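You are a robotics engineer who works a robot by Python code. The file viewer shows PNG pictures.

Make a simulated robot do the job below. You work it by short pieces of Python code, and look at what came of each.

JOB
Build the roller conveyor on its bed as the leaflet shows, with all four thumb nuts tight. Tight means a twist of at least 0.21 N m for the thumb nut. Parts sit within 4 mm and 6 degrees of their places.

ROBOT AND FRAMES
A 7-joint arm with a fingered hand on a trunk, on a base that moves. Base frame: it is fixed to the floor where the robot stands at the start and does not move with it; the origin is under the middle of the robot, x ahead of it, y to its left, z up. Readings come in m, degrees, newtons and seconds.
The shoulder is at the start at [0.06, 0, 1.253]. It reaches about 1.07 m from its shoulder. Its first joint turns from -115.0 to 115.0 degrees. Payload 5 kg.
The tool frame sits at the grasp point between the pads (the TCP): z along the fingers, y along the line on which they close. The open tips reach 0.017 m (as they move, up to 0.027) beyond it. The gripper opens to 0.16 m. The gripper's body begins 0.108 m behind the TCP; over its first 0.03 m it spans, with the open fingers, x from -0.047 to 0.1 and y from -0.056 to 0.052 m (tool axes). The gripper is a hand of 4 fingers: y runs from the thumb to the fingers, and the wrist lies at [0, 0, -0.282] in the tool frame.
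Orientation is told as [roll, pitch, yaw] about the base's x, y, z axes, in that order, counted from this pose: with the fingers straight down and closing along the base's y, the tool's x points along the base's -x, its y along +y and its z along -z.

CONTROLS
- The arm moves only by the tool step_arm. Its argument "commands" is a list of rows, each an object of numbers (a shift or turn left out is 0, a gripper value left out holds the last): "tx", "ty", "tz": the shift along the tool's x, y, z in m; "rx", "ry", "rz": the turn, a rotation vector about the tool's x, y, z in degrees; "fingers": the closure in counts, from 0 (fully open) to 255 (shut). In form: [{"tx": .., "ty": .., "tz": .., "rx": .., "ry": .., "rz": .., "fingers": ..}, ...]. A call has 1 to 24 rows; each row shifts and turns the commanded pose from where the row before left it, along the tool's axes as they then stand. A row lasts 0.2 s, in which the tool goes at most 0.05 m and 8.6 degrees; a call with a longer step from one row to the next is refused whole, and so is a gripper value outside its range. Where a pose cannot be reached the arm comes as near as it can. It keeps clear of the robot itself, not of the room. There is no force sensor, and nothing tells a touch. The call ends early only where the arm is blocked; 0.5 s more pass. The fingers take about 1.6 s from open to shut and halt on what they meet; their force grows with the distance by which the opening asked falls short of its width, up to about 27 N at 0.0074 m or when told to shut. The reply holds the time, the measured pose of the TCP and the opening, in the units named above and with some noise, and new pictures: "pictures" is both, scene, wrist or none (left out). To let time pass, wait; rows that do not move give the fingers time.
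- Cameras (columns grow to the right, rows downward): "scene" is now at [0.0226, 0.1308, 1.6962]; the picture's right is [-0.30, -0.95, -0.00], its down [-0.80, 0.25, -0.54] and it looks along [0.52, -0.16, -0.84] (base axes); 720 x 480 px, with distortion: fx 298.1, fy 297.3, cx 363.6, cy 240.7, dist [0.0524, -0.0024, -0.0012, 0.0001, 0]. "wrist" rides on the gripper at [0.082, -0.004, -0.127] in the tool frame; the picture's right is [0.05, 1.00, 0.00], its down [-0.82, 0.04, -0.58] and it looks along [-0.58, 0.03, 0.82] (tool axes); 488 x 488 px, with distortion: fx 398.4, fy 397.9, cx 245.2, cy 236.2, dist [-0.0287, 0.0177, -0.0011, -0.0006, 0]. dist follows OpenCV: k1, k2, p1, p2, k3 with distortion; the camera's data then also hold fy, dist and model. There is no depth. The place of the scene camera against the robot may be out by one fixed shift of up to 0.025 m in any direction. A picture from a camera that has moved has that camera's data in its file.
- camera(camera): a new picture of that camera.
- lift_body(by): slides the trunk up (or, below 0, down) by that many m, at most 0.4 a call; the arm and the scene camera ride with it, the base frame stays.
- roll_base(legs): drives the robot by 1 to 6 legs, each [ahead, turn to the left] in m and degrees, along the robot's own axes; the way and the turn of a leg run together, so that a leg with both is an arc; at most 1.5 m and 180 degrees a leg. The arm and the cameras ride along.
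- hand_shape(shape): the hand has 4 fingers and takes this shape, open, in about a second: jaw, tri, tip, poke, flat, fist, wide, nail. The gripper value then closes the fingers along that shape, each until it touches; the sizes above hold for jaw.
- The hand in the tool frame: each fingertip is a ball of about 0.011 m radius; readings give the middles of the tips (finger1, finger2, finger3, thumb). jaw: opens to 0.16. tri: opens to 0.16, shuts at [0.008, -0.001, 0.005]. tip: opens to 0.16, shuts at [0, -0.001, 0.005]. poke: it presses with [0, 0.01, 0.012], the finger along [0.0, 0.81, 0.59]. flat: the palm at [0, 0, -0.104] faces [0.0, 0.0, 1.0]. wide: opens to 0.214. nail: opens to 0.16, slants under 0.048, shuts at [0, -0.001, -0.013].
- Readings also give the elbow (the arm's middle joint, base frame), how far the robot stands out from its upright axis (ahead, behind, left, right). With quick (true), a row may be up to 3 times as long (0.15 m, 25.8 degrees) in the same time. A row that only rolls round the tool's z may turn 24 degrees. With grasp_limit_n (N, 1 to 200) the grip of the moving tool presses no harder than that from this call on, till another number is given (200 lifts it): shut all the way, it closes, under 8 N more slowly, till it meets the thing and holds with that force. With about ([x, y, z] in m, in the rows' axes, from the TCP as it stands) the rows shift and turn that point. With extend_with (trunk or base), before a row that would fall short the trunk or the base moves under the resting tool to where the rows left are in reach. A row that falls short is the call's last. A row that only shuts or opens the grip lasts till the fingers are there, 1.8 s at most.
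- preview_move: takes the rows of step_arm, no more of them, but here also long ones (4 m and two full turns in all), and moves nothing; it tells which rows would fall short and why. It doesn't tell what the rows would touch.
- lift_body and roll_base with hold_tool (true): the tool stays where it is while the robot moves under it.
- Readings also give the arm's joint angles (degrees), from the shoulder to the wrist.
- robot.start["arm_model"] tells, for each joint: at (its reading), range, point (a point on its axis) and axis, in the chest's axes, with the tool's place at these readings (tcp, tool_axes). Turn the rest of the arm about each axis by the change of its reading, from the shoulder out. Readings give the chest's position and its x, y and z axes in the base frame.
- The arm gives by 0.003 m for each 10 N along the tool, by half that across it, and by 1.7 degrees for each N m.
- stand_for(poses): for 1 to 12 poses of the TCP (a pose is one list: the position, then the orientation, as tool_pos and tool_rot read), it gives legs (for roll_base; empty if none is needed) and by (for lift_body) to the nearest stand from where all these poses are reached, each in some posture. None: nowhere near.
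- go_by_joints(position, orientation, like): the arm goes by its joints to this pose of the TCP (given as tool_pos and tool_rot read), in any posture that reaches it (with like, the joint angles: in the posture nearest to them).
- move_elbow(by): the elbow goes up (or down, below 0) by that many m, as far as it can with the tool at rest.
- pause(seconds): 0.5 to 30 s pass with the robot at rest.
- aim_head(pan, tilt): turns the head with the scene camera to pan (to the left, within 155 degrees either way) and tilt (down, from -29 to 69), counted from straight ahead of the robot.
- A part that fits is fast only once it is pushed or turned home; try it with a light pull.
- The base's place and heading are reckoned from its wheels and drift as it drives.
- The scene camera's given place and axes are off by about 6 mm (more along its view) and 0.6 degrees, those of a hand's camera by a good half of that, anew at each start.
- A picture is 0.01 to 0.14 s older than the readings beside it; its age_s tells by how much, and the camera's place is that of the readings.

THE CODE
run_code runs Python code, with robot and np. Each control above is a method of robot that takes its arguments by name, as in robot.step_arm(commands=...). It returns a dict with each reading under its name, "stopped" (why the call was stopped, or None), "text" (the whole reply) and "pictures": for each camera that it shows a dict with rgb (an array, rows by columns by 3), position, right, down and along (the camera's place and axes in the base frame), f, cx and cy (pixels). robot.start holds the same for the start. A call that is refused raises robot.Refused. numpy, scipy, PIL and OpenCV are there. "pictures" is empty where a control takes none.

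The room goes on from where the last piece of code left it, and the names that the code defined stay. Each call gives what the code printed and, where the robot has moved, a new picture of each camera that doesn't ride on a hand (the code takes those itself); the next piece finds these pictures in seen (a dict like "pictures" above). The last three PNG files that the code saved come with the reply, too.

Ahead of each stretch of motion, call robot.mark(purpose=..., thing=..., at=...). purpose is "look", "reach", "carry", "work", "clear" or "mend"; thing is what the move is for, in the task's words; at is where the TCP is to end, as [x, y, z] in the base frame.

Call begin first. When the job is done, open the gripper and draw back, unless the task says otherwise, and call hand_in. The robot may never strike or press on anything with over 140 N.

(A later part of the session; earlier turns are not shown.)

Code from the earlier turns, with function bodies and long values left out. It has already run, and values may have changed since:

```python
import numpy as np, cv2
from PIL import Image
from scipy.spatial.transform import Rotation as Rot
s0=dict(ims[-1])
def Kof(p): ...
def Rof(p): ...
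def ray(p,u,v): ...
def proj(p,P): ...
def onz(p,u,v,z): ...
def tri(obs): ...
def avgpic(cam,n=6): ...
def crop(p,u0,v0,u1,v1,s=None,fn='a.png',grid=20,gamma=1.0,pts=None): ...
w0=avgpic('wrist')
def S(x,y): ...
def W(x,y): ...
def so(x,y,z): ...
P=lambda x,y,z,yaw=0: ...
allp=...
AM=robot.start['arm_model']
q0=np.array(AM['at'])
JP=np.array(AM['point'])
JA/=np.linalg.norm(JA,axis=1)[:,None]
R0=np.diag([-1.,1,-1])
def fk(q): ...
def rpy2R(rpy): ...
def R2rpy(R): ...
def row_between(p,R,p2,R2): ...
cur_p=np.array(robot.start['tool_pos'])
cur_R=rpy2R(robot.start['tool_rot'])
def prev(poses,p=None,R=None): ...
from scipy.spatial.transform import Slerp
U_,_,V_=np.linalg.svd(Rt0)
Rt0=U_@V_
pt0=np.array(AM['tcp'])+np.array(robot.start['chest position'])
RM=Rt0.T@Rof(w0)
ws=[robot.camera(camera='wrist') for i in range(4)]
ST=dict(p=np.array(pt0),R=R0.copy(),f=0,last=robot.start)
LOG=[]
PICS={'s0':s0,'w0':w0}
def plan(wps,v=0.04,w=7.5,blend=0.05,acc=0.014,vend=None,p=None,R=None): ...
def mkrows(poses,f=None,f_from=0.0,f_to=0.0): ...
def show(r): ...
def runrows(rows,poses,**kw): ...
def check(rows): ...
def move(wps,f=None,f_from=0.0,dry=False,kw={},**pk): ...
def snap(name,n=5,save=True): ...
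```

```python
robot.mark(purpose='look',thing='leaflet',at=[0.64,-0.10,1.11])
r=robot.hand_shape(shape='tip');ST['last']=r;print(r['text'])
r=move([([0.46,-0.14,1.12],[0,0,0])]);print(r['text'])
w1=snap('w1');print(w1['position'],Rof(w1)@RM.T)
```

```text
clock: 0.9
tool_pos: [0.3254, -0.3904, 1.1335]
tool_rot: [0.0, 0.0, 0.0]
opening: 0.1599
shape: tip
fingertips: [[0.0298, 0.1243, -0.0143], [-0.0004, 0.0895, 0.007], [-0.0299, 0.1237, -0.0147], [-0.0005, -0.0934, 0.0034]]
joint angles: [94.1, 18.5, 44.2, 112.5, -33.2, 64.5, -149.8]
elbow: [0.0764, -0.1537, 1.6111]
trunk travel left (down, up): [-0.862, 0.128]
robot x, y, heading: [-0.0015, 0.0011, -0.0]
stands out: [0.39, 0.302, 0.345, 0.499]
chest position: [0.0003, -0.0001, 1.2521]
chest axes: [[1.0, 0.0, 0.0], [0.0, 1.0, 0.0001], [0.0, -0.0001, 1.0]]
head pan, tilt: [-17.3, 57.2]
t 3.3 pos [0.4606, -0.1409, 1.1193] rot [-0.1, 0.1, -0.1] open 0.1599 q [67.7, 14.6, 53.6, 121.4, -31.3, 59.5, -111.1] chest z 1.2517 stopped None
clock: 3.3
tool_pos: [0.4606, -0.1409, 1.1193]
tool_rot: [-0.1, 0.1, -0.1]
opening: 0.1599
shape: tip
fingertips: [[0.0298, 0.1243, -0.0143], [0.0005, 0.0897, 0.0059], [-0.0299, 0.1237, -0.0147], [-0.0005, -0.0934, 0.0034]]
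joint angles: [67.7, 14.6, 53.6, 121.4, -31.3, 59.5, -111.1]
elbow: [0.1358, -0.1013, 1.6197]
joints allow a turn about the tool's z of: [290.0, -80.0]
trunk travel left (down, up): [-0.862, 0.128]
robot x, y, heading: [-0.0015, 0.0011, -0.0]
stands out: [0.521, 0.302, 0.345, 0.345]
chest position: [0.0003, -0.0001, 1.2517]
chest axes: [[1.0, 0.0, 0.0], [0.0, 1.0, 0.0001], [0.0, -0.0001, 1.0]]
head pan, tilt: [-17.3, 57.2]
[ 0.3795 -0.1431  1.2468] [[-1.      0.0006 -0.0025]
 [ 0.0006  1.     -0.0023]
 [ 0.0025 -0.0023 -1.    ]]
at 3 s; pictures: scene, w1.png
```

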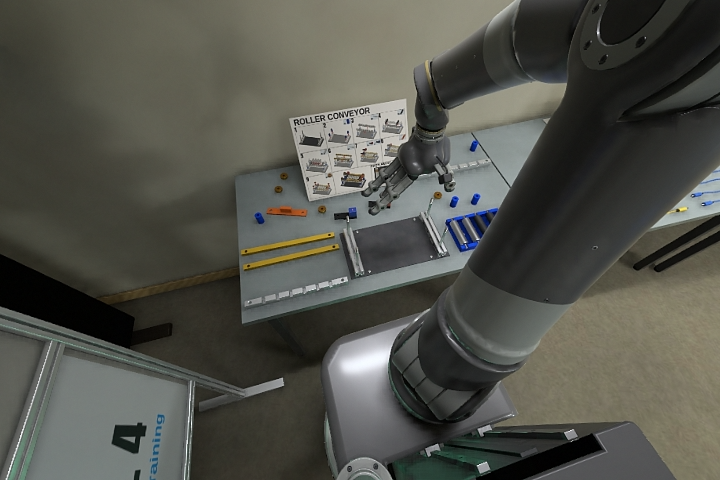

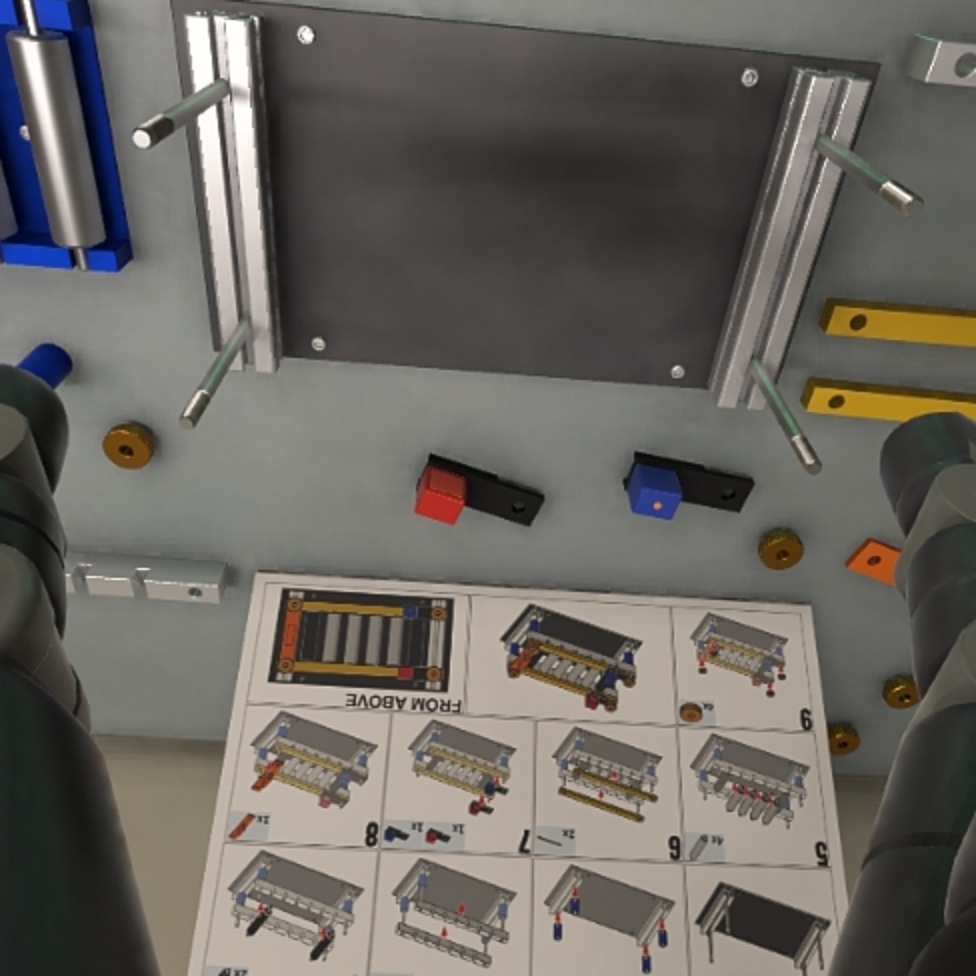

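```python
w1=snap('w1',16,save=False)
src=np.float32([[811/2,604/2],[255/2,573/2],[191/2,976/2],[853/2,976/2]])
dst=np.float32([[0,1250],[1800,1250],[1800,210],[0,290]])
H=cv2.getPerspectiveTransform(src,dst)
o=cv2.warpPerspective(w1['rgb'],H,(1800,1260),flags=cv2.INTER_LANCZOS4)
o=np.clip(o.astype(float)*1.45,0,255).astype(np.uint8)
Image.fromarray(o[200:]).save('a.png')
crop(w1,200,215,400,290,fn='b.png',gamma=0.55,s=8)
```

```text
at 3 s; pictures: a.png, b.png
```

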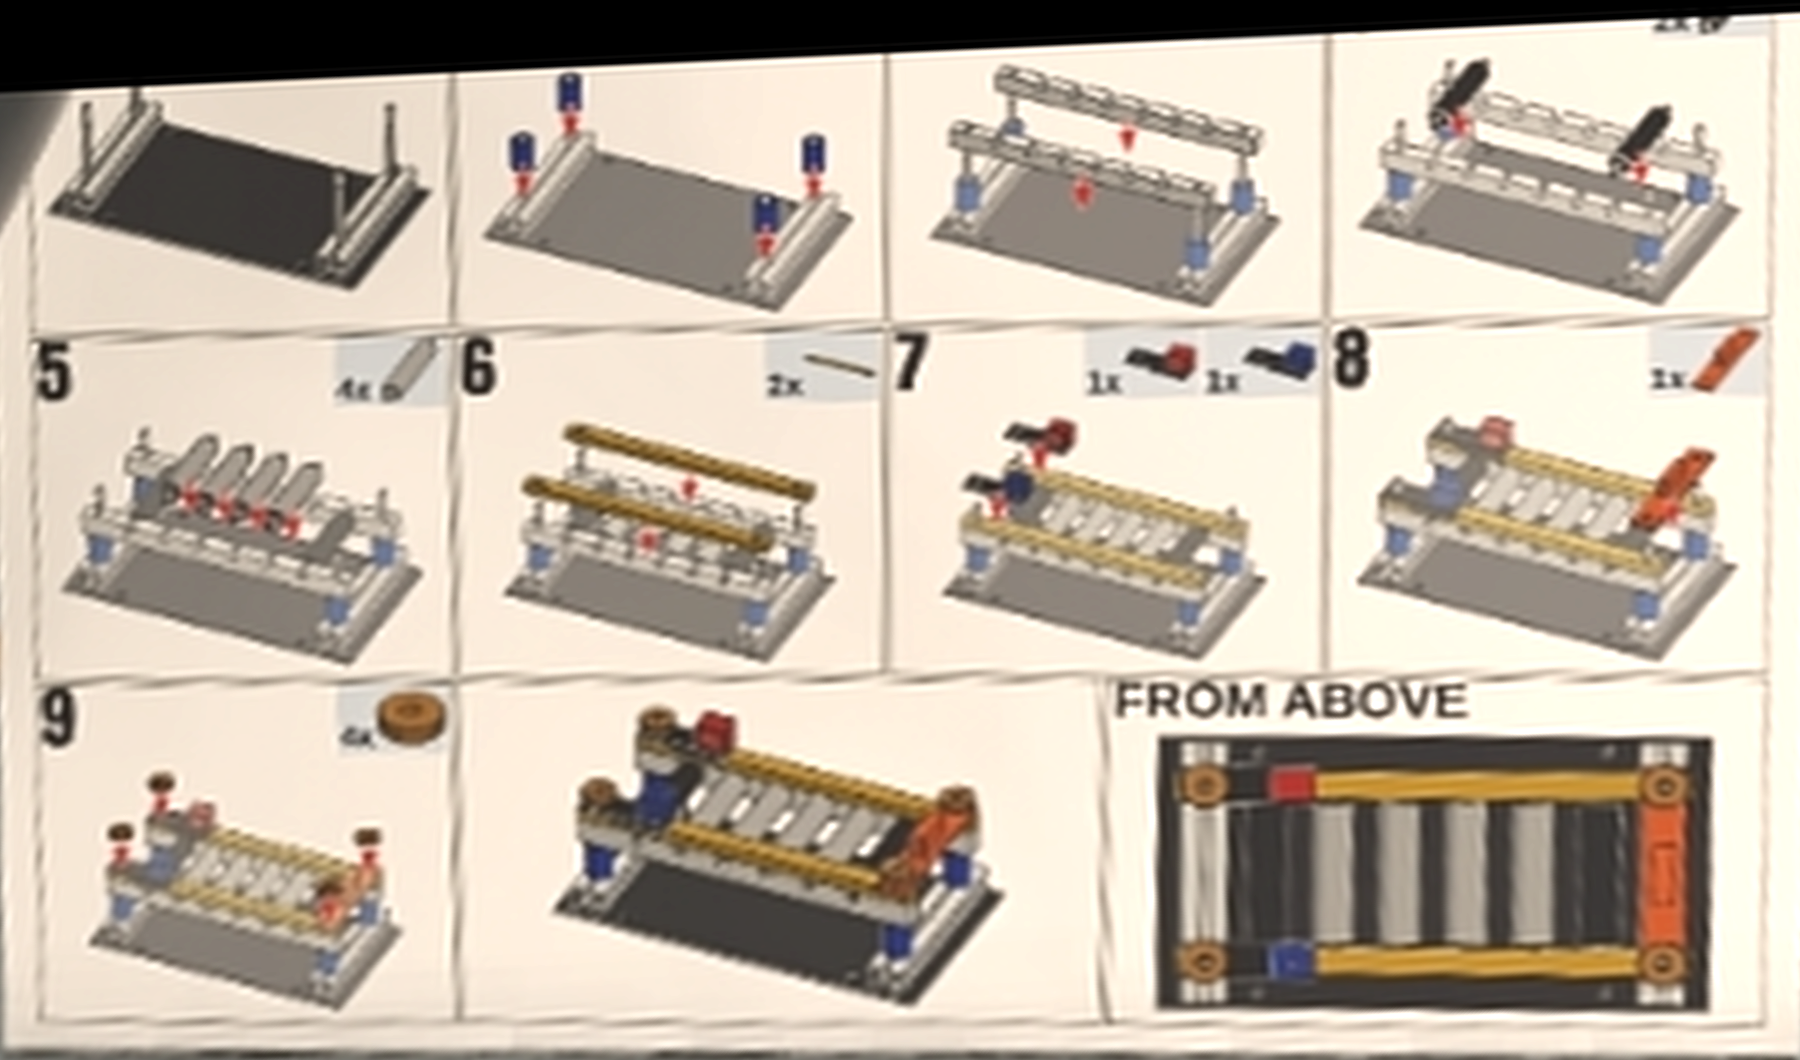

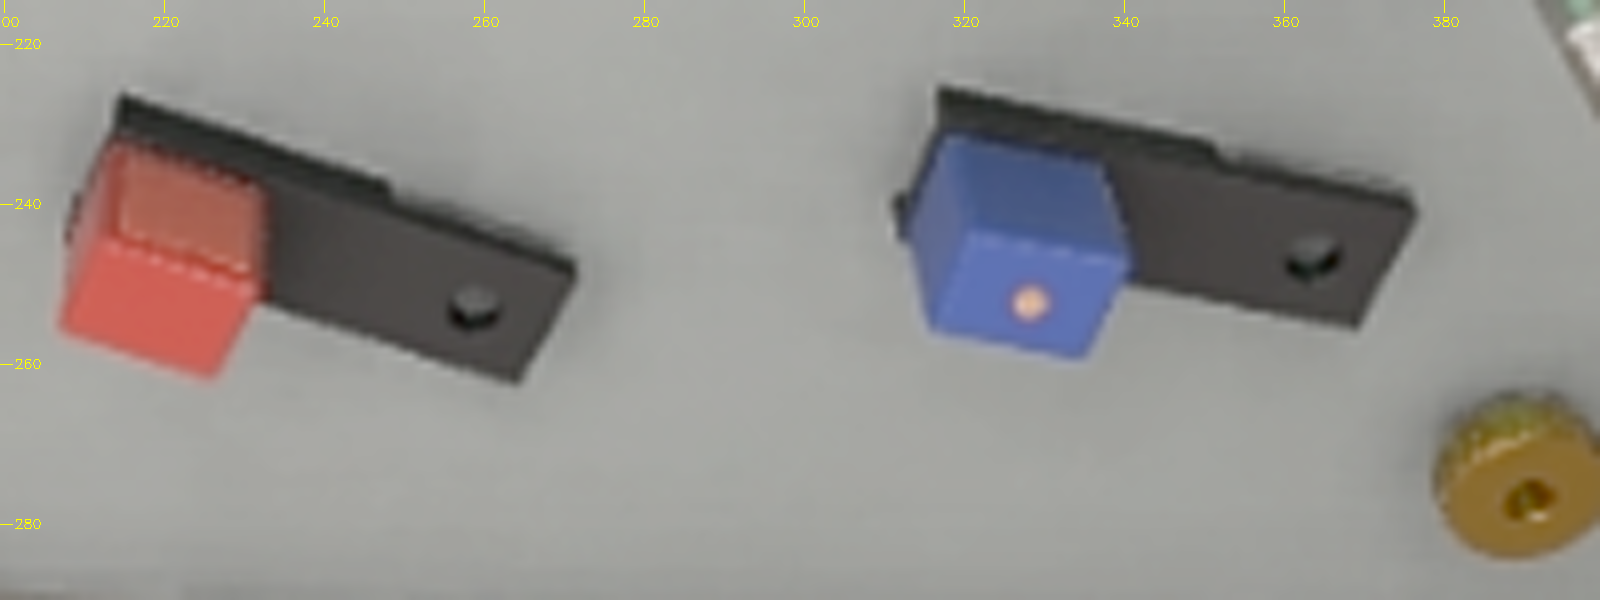

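```python
def tiles(items,fn='a.png',h=14,s=12,cols=4,gamma=0.8):
    """items: (pic,u,v,label[,pts]); zoomed tiles with pixel ticks"""
    T=[]
    for it in items:
        p,u,v,lab=it[:4];u0,v0=int(round(u))-h,int(round(v))-h
        im=cv2.copyMakeBorder(p['rgb'],80,80,80,80,cv2.BORDER_CONSTANT)[v0+80:v0+80+2*h+1,u0+80:u0+80+2*h+1]
        c=cv2.resize(((im/255.)**gamma*255).astype(np.uint8),None,fx=s,fy=s,interpolation=cv2.INTER_CUBIC)
        g=5 if h<25 else 10
        for a in range(-(-u0//g)*g,u0+2*h+1,g):
            x=int((a-u0+.5)*s);cv2.line(c,(x,0),(x,8),(255,255,0),1);cv2.putText(c,str(a),(x-12,20),0,.38,(255,255,0),1)
        for a in range(-(-v0//g)*g,v0+2*h+1,g):
            y=int((a-v0+.5)*s);cv2.line(c,(0,y),(8,y),(255,255,0),1);cv2.putText(c,str(a),(10,y+4),0,.38,(255,255,0),1)
        pts=it[4] if len(it)>4 else [(u,v)]
        for q in np.atleast_2d(pts): cv2.circle(c,(int((q[0]-u0+.5)*s*16),int((q[1]-v0+.5)*s*16)),20,(255,0,255),-1,cv2.LINE_AA,4)
        cv2.putText(c,lab,(5,c.shape[0]-6),0,.5,(0,255,255),1);T.append(cv2.copyMakeBorder(c,2,2,2,2,cv2.BORDER_CONSTANT))
    cols=min(cols,len(T))
    while len(T)%cols:T.append(T[0]*0)
    Image.fromarray(np.vstack([np.hstack(T[i:i+cols]) for i in range(0,len(T),cols)])).save(fn)
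def blob(p,u,v,r=6,sign=1):
    g=p['rgb'].astype(float).mean(2)*sign
    for it in range(4):
        u0,v0=int(round(u)),int(round(v));yy,xx=np.mgrid[v0-r-2:v0+r+3,u0-r-2:u0+r+3];c=g[yy,xx];d=np.hypot(xx-u,yy-v)
        bg=np.median(c[(d>r)&(d<r+2)]);top=np.percentile(c[d<r],85);w_=np.clip((c-bg)/(top-bg)*2-.5,0,1)*(d<=r)
        u,v=(w_*xx).sum()/w_.sum(),(w_*yy).sum()/w_.sum()
    return u,v
OBS={}
def ob(pic,name,u,v,wt=1): OBS[(pic,name)]=(u,v,wt)
for pn,nm,u,v in [('w0','scNR',370.5,154.5),('w0','scFR',340.5,260.5),('w0','tr1',245,186),('w0','tr2',100,175),('w1','scNR',152.5,17),('w1','scFR',159,171.5),('w1','scNL',374.5,38),('w1','scFL',338.5,185.5)]:
    ob(pn,nm,*blob(PICS[pn],u,v,5 if pn=='w0' else 6))
for nm in('scNR','scFR'): print(nm,tri([(PICS[pn],*OBS[(pn,nm)][:2]) for pn in('w0','w1')]))
tiles([(w0,364,228,'NR'),(w0,336.5,315,'FR'),(w1,70.5,69,'NR'),(w1,93.5,211,'FR'),(w1,456,102,'NL'),(w1,406,232,'FL'),(w0,*OBS[('w0','scNR')][:2],'sc'),(w1,*OBS[('w1','scNR')][:2],'sc'),
(w0,248.5,300.5,'nut'),(w1,62.5,225,'nut'),(w0,223.3,283,'sp1'),(w0,164,274,'sp2')])
```

```text
scNR (array([ 0.4306, -0.2321,  0.8084]), [np.float64(0.0002897800306174838), np.float64(0.00028978003061733913)])
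scFR (array([ 0.5969, -0.2377,  0.8083]), [np.float64(0.00035997107514031514), np.float64(0.00035997107514044183)])
at 3 s; pictures: a.png
```

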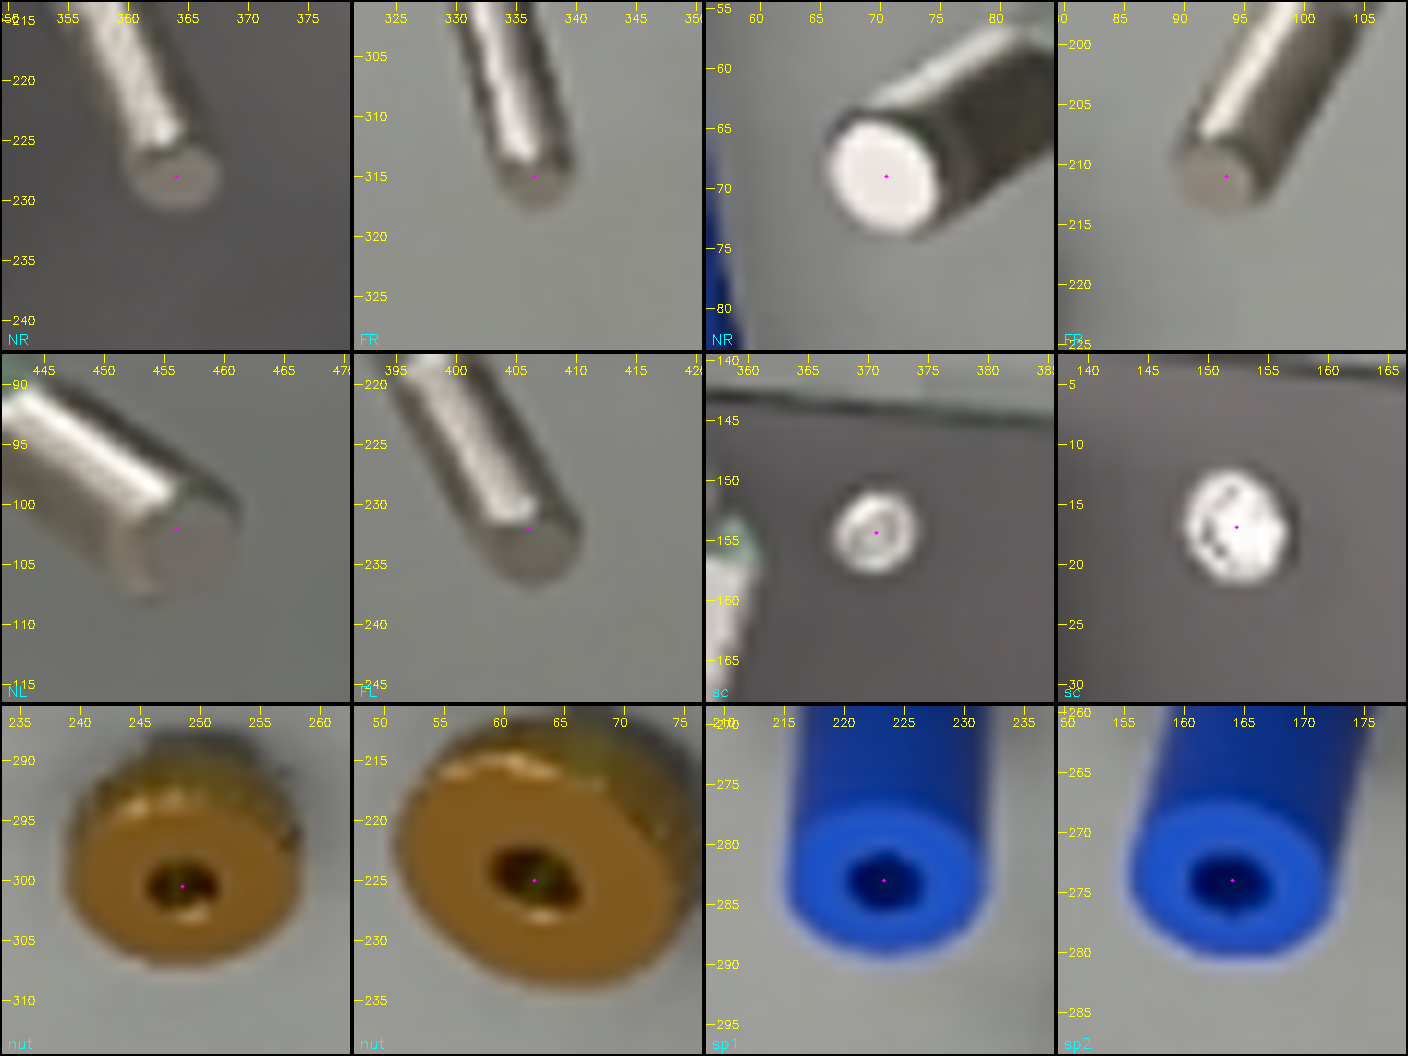

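```python
for a in [('w0','NR',363.9,228.3),('w0','FR',336.7,315.6),('w1','NR',70.3,69.0),('w1','FR',92.6,211.3),('w1','NL',457.0,103.7),('w1','FL',406.4,234.1),('w0','nutD',248.5,300.9),('w1','nutD',62.6,225.2),('w0','sp1',223.3,283.1),('w0','sp2',163.9,274.2)]: ob(*a)
LM={}
def trin(nm):
    X,e=tri([(PICS[pn],*OBS[(pn,n2)][:2]) for pn,n2 in OBS if n2==nm]);LM[nm]=X;print(nm,X,np.round(e,4));return X
for nm in('NR','FR','nutD'):trin(nm)
zt=(LM['NR'][2]+LM['FR'][2])/2
for nm in('NL','FL'):LM[nm]=onz(w1,*OBS[('w1',nm)][:2],zt);print(nm,LM[nm])
for a,b in(('NR','NL'),('FR','FL'),('NR','FR'),('NL','FL')):d=LM[b]-LM[a];print(a,b,np.linalg.norm(d),np.degrees(np.arctan2(d[1],d[0])))
for nm in('scNL','scFL'):LM[nm]=onz(w1,*OBS[('w1',nm)][:2],.8083);print(nm,LM[nm])
print('leaflet corner',tri([W(570,689),(w1,255/2-.5,573/2-.5)]))
print('bed FR corner',tri([(w0,294.7,262.5),(w1,216/2-.5,351/2-.5)]))
print('rail hole',tri([(w0,262,354.3),(w1,194/2-.5,592/2-.5)]))
def size(p,u0,v0,u1,v1,z): return np.linalg.norm(onz(p,u0,v0,z)-onz(p,u1,v1,z))
print('stud top',size(w0,360.3,228.3,367.6,228.3,zt),'stud',size(w0,355.5,217,362.5,215,zt-.012))
print('sp OD',size(w0,215,283,231.8,283,.843),'bore',size(w0,220.1,283,226.6,283,.843))
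print('nut',size(w0,238.6,300,258.4,300,.82),size(w0,245.6,300.5,251.5,300.5,.82))
for z in(.84,.845,.85):print(z,onz(w0,223.3,283.1,z),onz(w0,163.9,274.2,z))
print('sp1 bottom edge',onz(w0,224.5,259.7,.803))
crop(w1,0,0,150,240,fn='a.png');crop(w1,340,0,488,240,fn='b.png')
```

```text
NR [ 0.452  -0.268   0.9402] [0.0003 0.0003]
FR [ 0.5741 -0.272   0.94  ] [0.0005 0.0005]
nutD [ 0.6765 -0.367   0.8166] [0.0002 0.0002]
NL [0.4621 0.023  0.9401]
FL [0.5843 0.0184 0.9401]
NR NL 0.2911743299795749 88.02014796139247
FR FL 0.2905646537979106 87.98824245180028
NR FR 0.12216216207614879 -1.8527392781802112
NL FL 0.12232403193888855 -2.1384973595134524
scNL [ 0.4383 -0.0117  0.8083]
scFL [ 0.6046 -0.0174  0.8083]
leaflet corner (array([ 0.7866, -0.2985,  0.8072]), [np.float64(0.0008711286418556305), np.float64(0.0008711286418556582)])
bed FR corner (array([ 0.6077, -0.3025,  0.803 ]), [np.float64(0.00013140166892772334), np.float64(0.0001314016689277568)])
rail hole (array([ 0.7891, -0.3379,  0.828 ]), [np.float64(0.0003157127342289512), np.float64(0.0003157127342290259)])
stud top 0.007133710250018667 stud 0.00696300478813478
sp OD 0.023511431560882666 bore 0.009096588585605204
nut 0.03024030855830991 0.009020018054942475
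0.84 [ 0.6203 -0.4058  0.84  ] [ 0.6082 -0.4884  0.84  ]
0.845 [ 0.6158 -0.4057  0.845 ] [ 0.6039 -0.4873  0.845 ]
0.85 [ 0.6113 -0.4055  0.85  ] [ 0.5995 -0.4862  0.85  ]
sp1 bottom edge [ 0.6076 -0.406   0.803 ]
at 3 s; pictures: a.png, b.png
```

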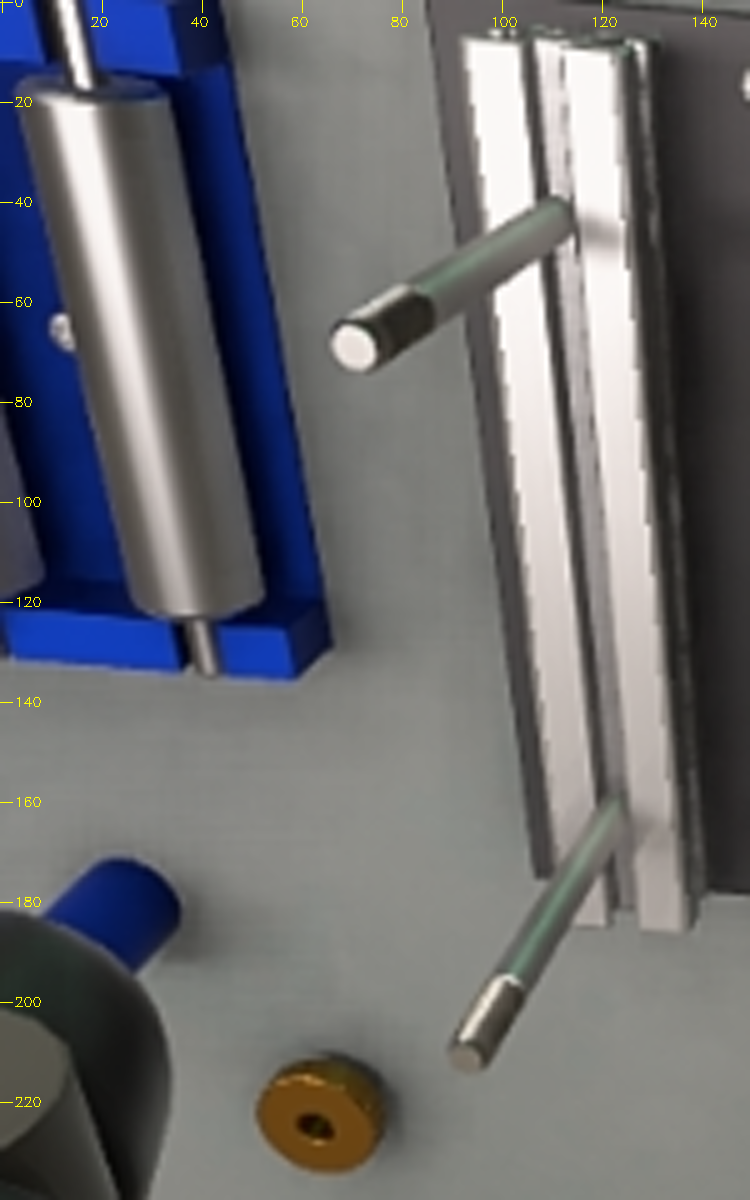

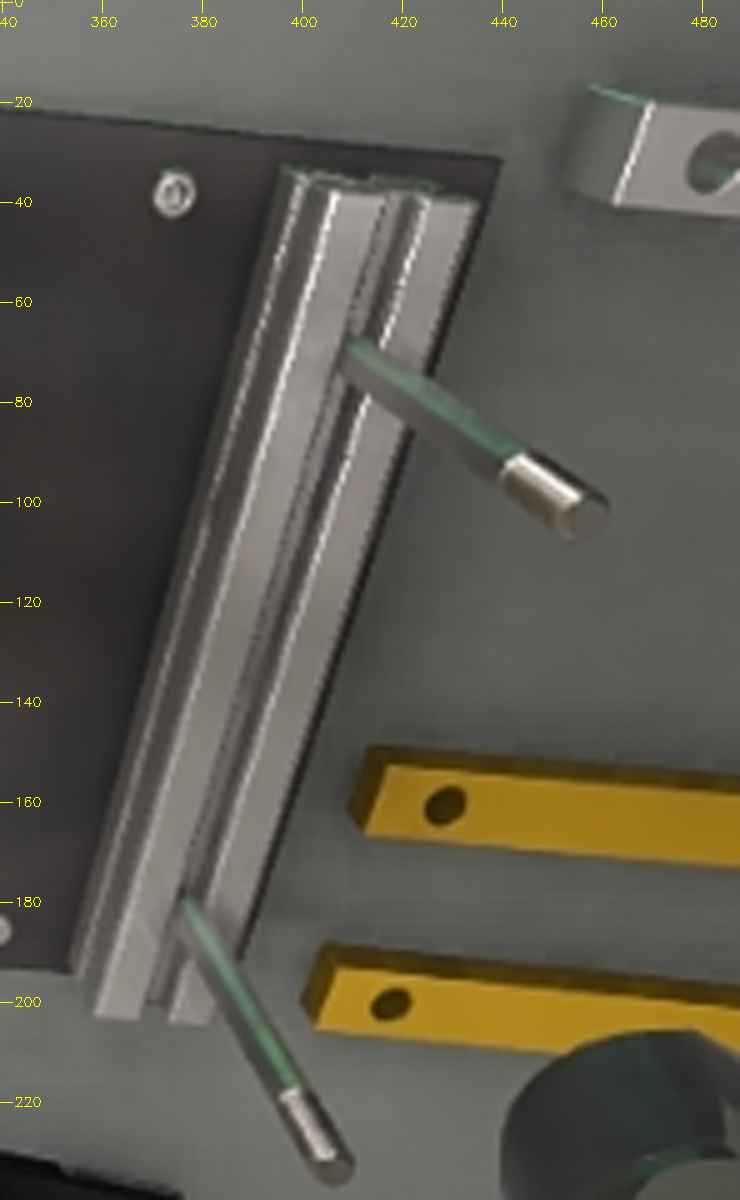

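```python
def cnt(op): return float(np.clip(255*(1-op/0.16),0,255))
def handpts(shape,op):
    """rough spheres (tool frame) of the hand"""
    S_=[]
    def cap(a,b,r,n=6):
        for t in np.linspace(0,1,n):S_.append(list(np.array(a)*(1-t)+np.array(b)*t)+[r])
    h=op/2+.011
    def fing(x,s): 
        m=max(h+.012,.042);cap((x,s*h,.006),(x,s*m,-.045),.012);cap((x,s*m,-.045),(x,s*.042,-.11),.014)
    fing(0,1);fing(0,-1)
    for x in(-.03,.03):
        if shape in('tip','nail'):cap((x,.124,-.014),(x,.042,-.11),.013,9)
        else:fing(x,1)
    for x in(-.03,0,.03,.06,.083):
        for y in(-.036,0,.036):S_.append([x,y,-.126,.02])
    return np.array(S_)
def clearance(poses,shape,op,skip=()):
    Hs=handpts(shape,op);best={}
    for p,R in poses:
        Q=Hs[:,:3]@R.T+p
        for nm in('NR','NL','FR','FL'):
            if nm in skip:continue
            s=LM[nm];d=np.hypot(np.hypot(Q[:,0]-s[0],Q[:,1]-s[1]),np.maximum(Q[:,2]-s[2],0))-Hs[:,3]-.004
            best[nm]=min(best.get(nm,9),d.min())
        # leaflet
        a=LEAF[0];e1=LEAF[1]-a;e2=LEAF[2]-a
        u=np.clip((Q-a)@e1/(e1@e1),0,1);v=np.clip((Q-a)@e2/(e2@e2),0,1)
        best['leaf']=min(best.get('leaf',9),(np.linalg.norm(Q-a-u[:,None]*e1-v[:,None]*e2,axis=1)-Hs[:,3]).min())
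        best['minz']=min(best.get('minz',9),(Q[:,2]-Hs[:,3]).min())
    return {k:round(float(v),3) for k,v in best.items()}
LEAF=np.array([[.787,-.30,.803],[.802,.115,.803],[.925,-.305,1.07]])
wp=[([.620,-.406,.99],[0,0,-45]),([.620,-.406,.895],None)]
print(clearance(plan(wp),'tip',.1))
robot.mark(purpose='reach',thing='blue spacer',at=[.620,-.406,.838])
r=move(wp,f=cnt(.055));print(r['fingertips'])
w2=snap('w2')
```

```text
{'NR': 0.122, 'NL': 0.174, 'FR': 0.072, 'FL': 0.181, 'leaf': 0.094, 'minz': 0.877}
t 6.6 pos [0.6188, -0.4071, 0.8964] rot [-0.2, 0.0, -45.1] open 0.0553 q [50.1, 65.7, 26.3, 66.3, -47.2, 63.7, -82.4] chest z 1.2526 stopped None
[[0.0304, 0.1223, -0.0126], [-0.0003, 0.038, 0.0054], [-0.0304, 0.1218, -0.0132], [0.0003, -0.0399, 0.0037]]
at 7 s; pictures: scene, w2.png
```

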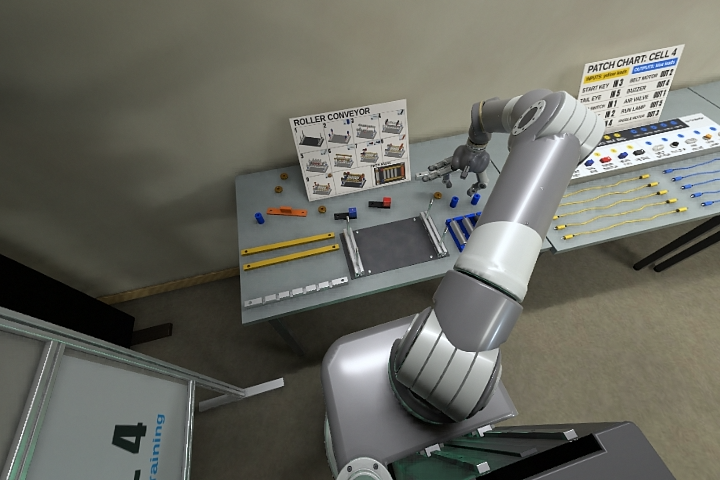

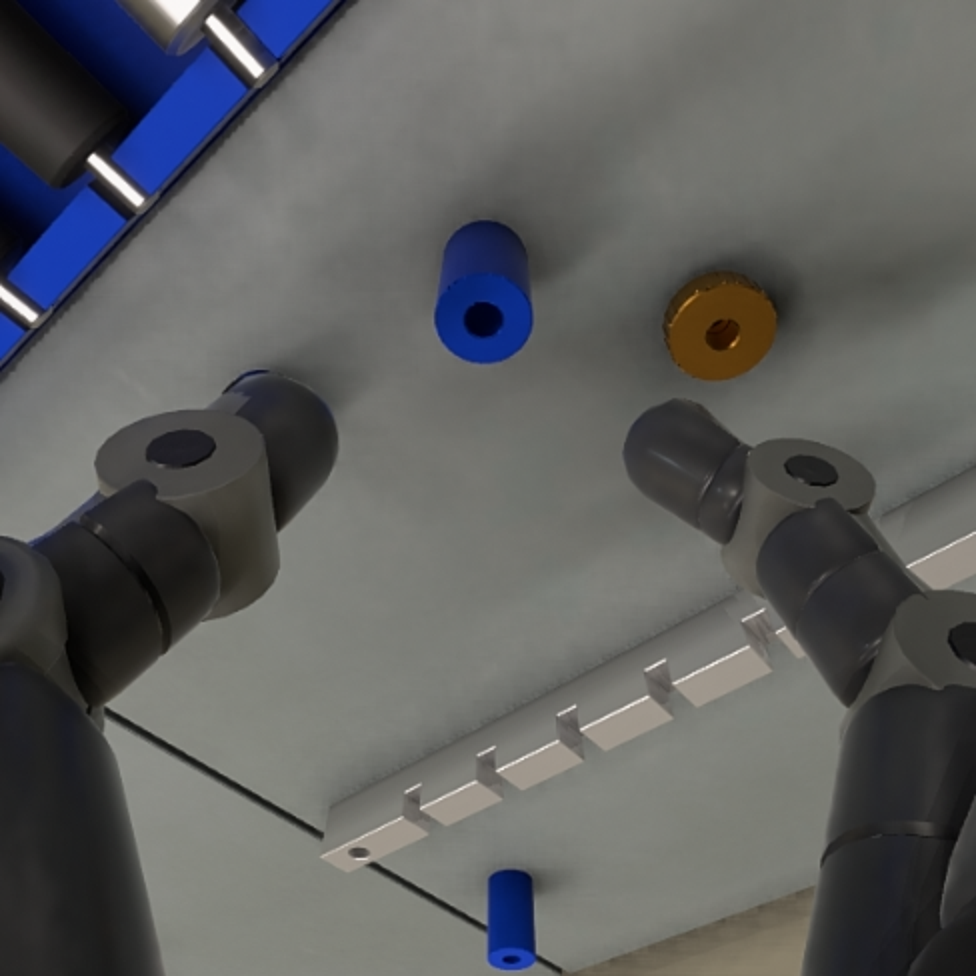

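```python
from scipy.optimize import least_squares
from scipy.ndimage import map_coordinates, gaussian_filter1d
def samp(p,uv):
    im=p['rgb'].astype(float)
    return np.stack([map_coordinates(im[...,k],[uv[...,1],uv[...,0]],order=1,mode='nearest') for k in range(3)],-1)
def edges(p,uv,nn,rng=3.0,ch=None,sign=0):
    """strongest colour edge along nn near uv; returns offsets and strengths"""
    t=np.arange(-rng-1.5,rng+1.51,.25);c=samp(p,uv[:,None,:]+t[None,:,None]*nn[:,None,:])
    d=gaussian_filter1d(c,2.4,axis=1,order=1)*4
    g=np.linalg.norm(d,axis=2) if ch is None else (np.abs(d@np.array(ch,float)) if sign==0 else sign*(d@np.array(ch,float)))
    g[:,np.abs(t)>rng]*=0;i=np.clip(g.argmax(1),1,len(t)-2);k=np.arange(len(uv))
    a,b,c_=g[k,i-1],g[k,i],g[k,i+1];den=a-2*b+c_;off=np.where(den<-1e-9,.5*(a-c_)/np.where(den<-1e-9,den,-1),0)
    return t[i]+.25*np.clip(off,-1,1),b
def curve_normals(p,P,T):
    uv=np.atleast_2d(proj(p,P));t=np.atleast_2d(proj(p,P+1e-4*T))-uv;t/=np.linalg.norm(t,axis=1)[:,None]
    return uv,np.c_[t[:,1],-t[:,0]]
def circ(c,r,a0=0,a1=360,n=48,ax=None):
    a=np.radians(np.linspace(a0,a1,n,endpoint=False));e1,e2=np.eye(3)[:2]
    if ax is not None:
        e1=e1-ax*(ax@e1);e1/=np.linalg.norm(e1);e2=np.cross(ax,e1)
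    return np.array(c)+r*(np.outer(np.cos(a),e1)+np.outer(np.sin(a),e2)),np.outer(-np.sin(a),e1)+np.outer(np.cos(a),e2)
def seg(a,b,n=20):
    a,b=np.array(a,float),np.array(b,float);t=(np.arange(n)+.5)/n
    return a+np.outer(t,b-a),np.tile((b-a)/np.linalg.norm(b-a),(n,1))
def fitmodel(model,x0,rngs=(3,2,1.5),prior=None,ch=None,minst=3,fn=None,pad=12):
    """model(x)-> list of (pic,P,T[,ch]). Edge based fit."""
    x=np.array(x0,float)
    for rng in rngs:
        E=[]
        for it in model(x):
            p,P,T=it[:3];uv,nn=curve_normals(p,P,T);o,st=edges(p,uv,nn,rng,it[3] if len(it)>3 else ch)
            ok=(st>minst)&(np.abs(o)<rng-.1)&(uv.min(1)>2)&(uv[:,0]<p['rgb'].shape[1]-3)&(uv[:,1]<p['rgb'].shape[0]-3)
            E.append((uv+o[:,None]*nn,nn,ok*np.minimum(1,st/10)))
        def res(x):
            r=[((np.atleast_2d(proj(it[0],it[1]))-e)*nn).sum(1)*w_ for it,(e,nn,w_) in zip(model(x),E)]
            if prior is not None:r.append(np.array(prior(x)))
            return np.concatenate(r)
        s=least_squares(res,x,loss='soft_l1',f_scale=.3,x_scale=1e-3,diff_step=None);x=s.x
    rr=res(x);rr=rr[rr!=0];rms=float(np.median(np.abs(rr)))
    if fn:
        M=model(x);ims=[]
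        for p in {id(it[0]):it[0] for it in M}.values():
            uv=np.vstack([np.atleast_2d(proj(p,it[1])) for it in M if it[0] is p]);lo=np.maximum(uv.min(0)-pad,0).astype(int);hi=np.minimum(uv.max(0)+pad,p['rgb'].shape[1::-1]).astype(int)
            sc=max(2,int(900/max(hi-lo)));c=cv2.resize(((p['rgb'][lo[1]:hi[1],lo[0]:hi[0]]/255.)**.7*255).astype(np.uint8),None,fx=sc,fy=sc,interpolation=cv2.INTER_CUBIC)
            for q in uv:cv2.circle(c,tuple(int(a) for a in((q-lo+.5)*sc*16)),20,(255,0,255),-1,cv2.LINE_AA,4)
            ims.append(c)
        hh=max(i.shape[0] for i in ims);Image.fromarray(np.hstack([cv2.copyMakeBorder(i,0,hh-i.shape[0],0,4,cv2.BORDER_CONSTANT) for i in ims])).save(fn)
    return x,rms
def fitcirc(p,u,v,z,radii,fn=None,**k):
    c=onz(p,u,v,z)
    x,rms=fitmodel(lambda x:[(p,*circ([x[0],x[1],z],x[2+i])) for i in range(len(radii))],[c[0],c[1]]+list(radii),fn=fn,**k)
    return proj(p,[x[0],x[1],z]),x,rms
for pn,nm,u,v,z,rad in [('w0','sp1',223.3,283.1,.84,[.012,.0046]),('w2','sp1',241.5,159,.84,[.012,.0046]),('w0','sp2',163.9,274.2,.84,[.012,.0046]),('w0','sp3',97.5,387,.84,[.012,.0046]),('w2','sp3',255.5,479,.84,[.012,.0046]),
   ('w0','nutD',248.5,300.9,.8166,[.0045]),('w1','nutD',62.6,225.2,.8166,[.0045]),('w2','nutD',360.5,166.5,.8166,[.0045]),('w2','r2R',179.5,426.3,.828,[.005]),('w0','r2R',88,343.5,.828,[.005]),('w0','r2L',262,354.3,.828,[.005]),('w1','r2L',96.7,295.5,.828,[.005])]:
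    uv,x,rms=fitcirc(PICS[pn],u,v,z,rad,rngs=(2,1.5,1.2));print(pn,nm,uv,x,round(rms,2));ob(pn,nm,*uv)
for nm in('sp1','sp3','nutD','r2R','r2L'):trin(nm)
tiles([(PICS[pn],*OBS[(pn,nm)][:2],pn+nm) for pn,nm in OBS if nm in('sp1','sp3','nutD','r2R','r2L')],h=16,s=10)
```

```text
w0 sp1 [223.4497 283.1915] [ 0.6205 -0.4056  0.0119  0.0044] 0.08
w2 sp1 [241.2865 159.4495] [ 0.6193 -0.4077  0.0122  0.0048] 0.16
w0 sp2 [163.8485 274.2156] [ 0.6083 -0.4885  0.0119  0.0044] 0.09
w0 sp3 [ 97.3032 387.0992] [ 0.881  -0.6253  0.0119  0.0042] 0.1
w2 sp3 [255.2942 479.2536] [ 0.8863 -0.6326  0.0122  0.0044] 0.09
w0 nutD [248.4899 300.4448] [ 0.6751 -0.367   0.0044] 0.12
w1 nutD [ 62.6579 224.8544] [ 0.6761 -0.3669  0.0043] 0.19
w2 nutD [360.6476 166.8685] [ 0.6758 -0.3675  0.0048] 0.34
w2 r2R [179.0058 425.8627] [ 0.7795 -0.6321  0.0047] 0.14
w0 r2R [ 87.8895 343.4414] [ 0.7771 -0.6272  0.0044] 0.13
w0 r2L [262.1452 354.1523] [ 0.7883 -0.3376  0.0045] 0.07
w1 r2L [ 97.2111 295.5593] [ 0.7896 -0.3371  0.0046] 0.09
sp1 [ 0.6178 -0.406   0.8435] [0.0006 0.0006]
sp3 [ 0.8735 -0.6222  0.8461] [0.001 0.001]
nutD [ 0.6763 -0.3673  0.8158] [0.0004 0.0003 0.0003]
r2R [ 0.774  -0.6257  0.8317] [0.0009 0.0009]
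r2L [ 0.7905 -0.3375  0.8267] [0.0003 0.0003]
at 7 s; pictures: a.png
```

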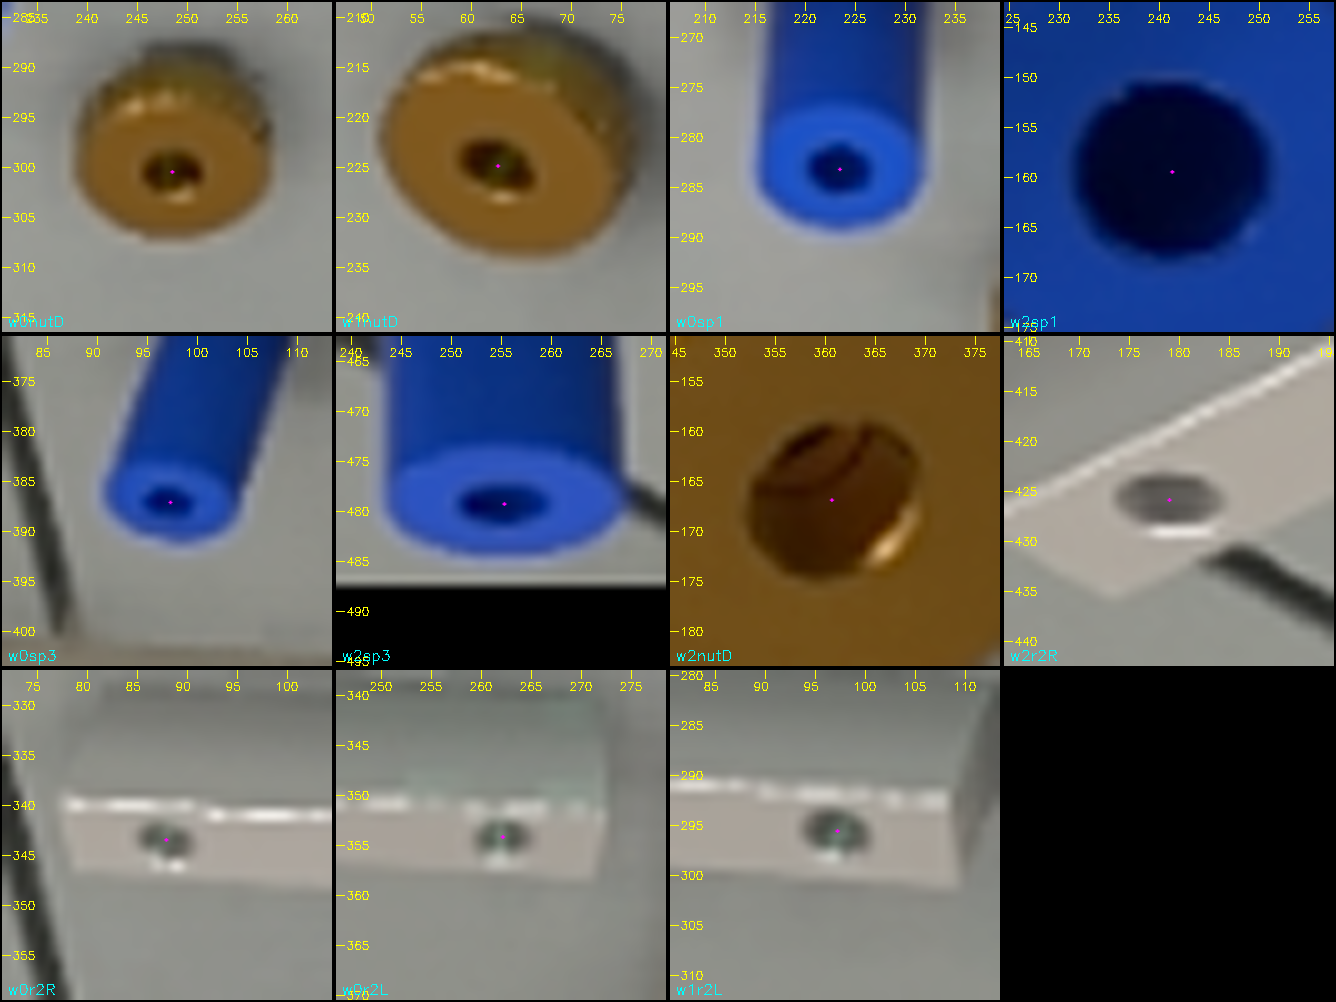

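```python
TM=np.array([0.082,-0.004,-0.127])
def tcp_of(p):
    p=p.get('raw',p);R=Rof(p)@RM.T;return p['position']-R@TM,R
w0['rd']=robot.start;w0['cmd']=(pt0,R0)
for n in('w0','w1','w2'):
    p=PICS[n];a,R=tcp_of(p);f,Rf,_=fk(p['rd']['joint angles'])
    print(n,'cam',a,R2rpy(R),'read',p['rd']['tool_pos'],p['rd']['tool_rot'],'fk',f+p['rd']['chest position'],R2rpy(Rf),'cmd',p['cmd'][0])
def corrected(p,m,d=np.zeros(6),b=None):
    """m: mount correction (tool frame: shift, rotvec); d: this picture's own pose error (base frame)"""
    raw=p.get('raw',p);a,R=tcp_of(raw);R=Rot.from_rotvec(d[3:]).as_matrix()@R;a=a+d[:3]
    Rc=R@Rot.from_rotvec(m[3:]).as_matrix()@RM;q=dict(p);q['raw']=raw
    q.update(position=a+R@(TM+m[:3]),right=Rc[:,0],down=Rc[:,1],along=Rc[:,2],tcp=a,Rt=R);return q
def fproj(Rc,pos,X,p):
    Q=(X-pos)@Rc;x,y=Q[:,0]/Q[:,2],Q[:,1]/Q[:,2];k1,k2,p1,p2,k3=p['dist'];r2=x*x+y*y;c=1+k1*r2+k2*r2*r2
    return np.c_[p['f']*(x*c+2*p1*x*y+p2*(r2+2*x*x))+p['cx'],p['fy']*(y*c+p1*(r2+2*y*y)+2*p2*x*y)+p['cy']]
SAMEZ=[['scNR','scFR','scNL','scFL'],['NR','FR','NL','FL'],['sp0','sp1','sp2','sp3'],['r2R','r2L','r1R','r1L'],['nutA','nutB','nutC','nutD']]
RECT=[['NR','FR','FL','NL'],['scNR','scFR','scFL','scNL']]
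def BA(sp=.0003,sr=.03,spx=.25,verbose=True):
    global MC,DP
    pn=sorted({a for a,b in OBS});ln=sorted({b for a,b in OBS if b in LM})
    by={n:[(ln.index(b),*OBS[(a,b)]) for a,b in OBS if a==n and b in ln] for n in pn};by={n:np.array(v) for n,v in by.items() if v};pn=list(by)
    T={n:tcp_of(PICS[n]) for n in pn}
    x0=np.r_[np.zeros(6+6*len(pn)),np.concatenate([LM[l] for l in ln])]
    def res(x,parts=False):
        m=x[:6];D=x[6:6+6*len(pn)].reshape(-1,6);X=x[6+6*len(pn):].reshape(-1,3);r=[];Rm=Rot.from_rotvec(m[3:]).as_matrix()@RM;RD=Rot.from_rotvec(D[:,3:]).as_matrix()
        for i,n in enumerate(pn):
            a,R=T[n];R=RD[i]@R;o=by[n]
            r.append(((fproj(R@Rm,a+D[i,:3]+R@(TM+m[:3]),X[o[:,0].astype(int)],PICS[n])-o[:,1:3])*o[:,3:4]/spx).ravel())
        if parts:return r
        r+=[m[:3]/.0025,m[3:]/np.radians(.3),(D[:,:3]/sp).ravel(),(D[:,3:]/np.radians(sr)).ravel(),(X-x0[6+6*len(pn):].reshape(-1,3)).ravel()/.05]
        for g in SAMEZ:
            z=np.array([X[ln.index(l),2] for l in g if l in ln])
            if len(z)>1:r.append((z-z.mean())/.0001)
        for g in RECT:
            a,b,c,d=[X[ln.index(l)] for l in g];r.append((a+c-b-d)[:2]/.0001);r.append([(np.linalg.norm(a-c)-np.linalg.norm(b-d))/.0001])
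        return np.concatenate(r)
    s=least_squares(res,x0,x_scale=1e-3,loss='soft_l1',f_scale=2);x=s.x;MC=x[:6];DP=dict(zip(pn,x[6:6+6*len(pn)].reshape(-1,6)))
    sd=np.sqrt(np.diag(np.linalg.inv(s.jac.T@s.jac)))
    for l,X in zip(ln,x[6+6*len(pn):].reshape(-1,3)):LM[l]=X
    print('cost',round(s.cost,1),'n',sum(len(v) for v in by.values()),'mount mm',MC[:3]*1e3,'+-',sd[:3]*1e3,'deg',np.degrees(MC[3:]),'+-',np.degrees(sd[3:6]))
    if verbose:
        for n,r in zip(pn,res(x,True)):print(n,'d',np.round(DP[n][:3]*1e3,2),np.round(np.degrees(DP[n][3:]),2),{ln[int(o[0])]:np.round(e*spx/o[3],1).tolist() for o,e in zip(by[n],r.reshape(-1,2))})
        print({l:np.round(LM[l],4).tolist() for l in ln})
LM['sp2']=onz(w0,*OBS[('w0','sp2')][:2],.843)
ob('w0','nutD',248.5,300.7,.6);ob('w1','nutD',62.65,225.0,.6);ob('w2','nutD',360.8,166.9,.6)
BA(.00005,.01);BA(.001,.1)
```

```text
w0 cam [ 0.3235 -0.3901  1.1333] [-0.0344  0.0229 -0.0172] read [0.3254, -0.3904, 1.1335] [0.0, 0.0, 0.0] fk [ 0.3243 -0.3907  1.1343] [-0.0167  0.0203  0.012 ] cmd [ 0.3242 -0.3907  1.1342]
w1 cam [ 0.4612 -0.1394  1.1196] [-0.1325  0.1436 -0.036 ] read [0.4606, -0.1409, 1.1193] [-0.1, 0.1, -0.1] fk [ 0.4613 -0.1404  1.1197] [-0.1325  0.0965 -0.0197] cmd [ 0.46 -0.14  1.12]
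w2 cam [ 0.6196 -0.4055  0.8975] [ -0.0756   0.0531 -45.0998] read [0.6188, -0.4071, 0.8964] [-0.2, 0.0, -45.1] fk [ 0.6208 -0.4064  0.8967] [ -0.1207  -0.0296 -44.9272] cmd [ 0.62  -0.406  0.895]
Traceback (most recent call last):
  File "code14", line 47, in <module>
    BA(.00005,.01);BA(.001,.1)
    ~~^^^^^^^^^^^^
  File "code14", line 38, in BA
    s=least_squares(res,x0,x_scale=1e-3,loss='soft_l1',f_scale=2);x=s.x;MC=x[:6];DP=dict(zip(pn,x[6:6+6*len(pn)].reshape(-1,6)))
  File "code14", line 36, in res
    a,b,c,d=[X[ln.index(l)] for l in g];r.append((a+c-b-d)[:2]/.0001);r.append([(np.linalg.norm(a-c)-np.linalg.norm(b-d))/.0001])
               ~~~~~~~~^^^
ValueError: 'scNR' is not in list
at 7 s; pictures: none, as the robot has not moved
```

```python
trin('scNR');trin('scFR');LM['tr1']=onz(w0,*OBS[('w0','tr1')][:2],.806);LM['tr2']=onz(w0,*OBS[('w0','tr2')][:2],.806)
BA(.00005,.01);BA(.0007,.07)
```

```text
scNR [ 0.4306 -0.2321  0.8084] [0.0003 0.0003]
scFR [ 0.5969 -0.2377  0.8083] [0.0004 0.0004]
cost 14.4 n 26 mount mm [1.3559 1.7018 0.1468] +- [1.0392 1.3635 2.4576] deg [ 0.1344 -0.2954  0.1116] +- [0.0944 0.1005 0.0574]
w0 d [0.01 0.01 0.02] [ 0.   -0.01  0.  ] {'scNR': [0.1, 0.0], 'scFR': [-0.0, -0.1], 'tr1': [-0.0, -0.0], 'tr2': [0.0, -0.0], 'NR': [0.1, -0.0], 'FR': [-0.2, 0.1], 'nutD': [0.5, -0.3], 'sp1': [0.5, 0.2], 'sp2': [-0.0, 0.0], 'sp3': [-0.3, 0.2], 'r2R': [-0.4, 0.1], 'r2L': [0.6, 0.3]}
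w1 d [-0.01 -0.01 -0.  ] [-0.  0. -0.] {'scNR': [-0.1, 0.0], 'scFR': [0.1, -0.0], 'scNL': [0.0, 0.0], 'scFL': [-0.0, 0.1], 'NR': [-0.1, 0.1], 'FR': [0.1, -0.1], 'NL': [-0.1, -0.0], 'FL': [0.1, 0.1], 'nutD': [-0.2, -0.6], 'r2L': [-0.4, -0.1]}
w2 d [ 0.    0.   -0.02] [0. 0. 0.] {'sp1': [-0.1, 0.0], 'sp3': [0.1, -0.3], 'nutD': [0.1, 0.3], 'r2R': [0.1, -0.3]}
{'FL': [0.5847, 0.0189, 0.941], 'FR': [0.5745, -0.2716, 0.941], 'NL': [0.4623, 0.0232, 0.941], 'NR': [0.4522, -0.2673, 0.941], 'nutD': [0.6751, -0.3664, 0.8196], 'r2L': [0.7884, -0.3371, 0.8319], 'r2R': [0.7769, -0.6278, 0.8319], 'scFL': [0.6058, -0.0173, 0.8092], 'scFR': [0.5981, -0.2375, 0.8092], 'scNL': [0.4393, -0.0115, 0.8092], 'scNR': [0.4316, -0.2317, 0.8092], 'sp1': [0.6178, -0.4048, 0.8462], 'sp2': [0.6052, -0.4875, 0.8462], 'sp3': [0.8783, -0.625, 0.8462], 'tr1': [0.4843, -0.3817, 0.8067], 'tr2': [0.4779, -0.566, 0.8067]}
cost 4.0 n 26 mount mm [1.1072 0.5927 0.0566] +- [1.5025 1.6758 2.4567] deg [ 0.0214 -0.1136  0.0708] +- [0.1162 0.1216 0.1722]
w0 d [0.2  0.5  0.55] [ 0.02 -0.04  0.  ] {'scNR': [0.0, 0.1], 'scFR': [-0.0, -0.0], 'tr1': [-0.0, 0.0], 'tr2': [-0.0, 0.0], 'NR': [0.1, -0.0], 'FR': [-0.1, 0.1], 'nutD': [0.3, -0.2], 'sp1': [0.0, 0.1], 'sp2': [-0.0, 0.0], 'sp3': [-0.0, 0.0], 'r2R': [-0.1, -0.0], 'r2L': [0.1, -0.0]}
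w1 d [-0.3  -0.6   0.11] [-0.03 -0.01 -0.02] {'scNR': [-0.0, -0.1], 'scFR': [0.1, -0.0], 'scNL': [-0.0, 0.0], 'scFL': [0.0, 0.0], 'NR': [-0.0, 0.0], 'FR': [0.0, -0.1], 'NL': [-0.1, -0.0], 'FL': [0.2, 0.1], 'nutD': [-0.0, -0.1], 'r2L': [-0.1, 0.0]}
w2 d [ 0.1   0.09 -0.7 ] [0.03 0.02 0.02] {'sp1': [-0.0, -0.0], 'sp3': [0.0, -0.0], 'nutD': [-0.0, 0.1], 'r2R': [0.0, -0.0]}
{'FL': [0.5824, 0.017, 0.9426], 'FR': [0.5723, -0.2719, 0.9426], 'NL': [0.4609, 0.0213, 0.9426], 'NR': [0.4508, -0.2676, 0.9426], 'nutD': [0.6733, -0.3662, 0.8205], 'r2L': [0.7868, -0.3372, 0.8312], 'r2R': [0.7753, -0.6262, 0.8312], 'scFL': [0.6029, -0.0189, 0.8117], 'scFR': [0.5952, -0.2378, 0.8117], 'scNL': [0.4375, -0.0131, 0.8117], 'scNR': [0.4299, -0.232, 0.8117], 'sp1': [0.6172, -0.4049, 0.8454], 'sp2': [0.6048, -0.487, 0.8454], 'sp3': [0.876, -0.6234, 0.8454], 'tr1': [0.4836, -0.3812, 0.8064], 'tr2': [0.4773, -0.5655, 0.8061]}
at 7 s; pictures: none, as the robot has not moved
```

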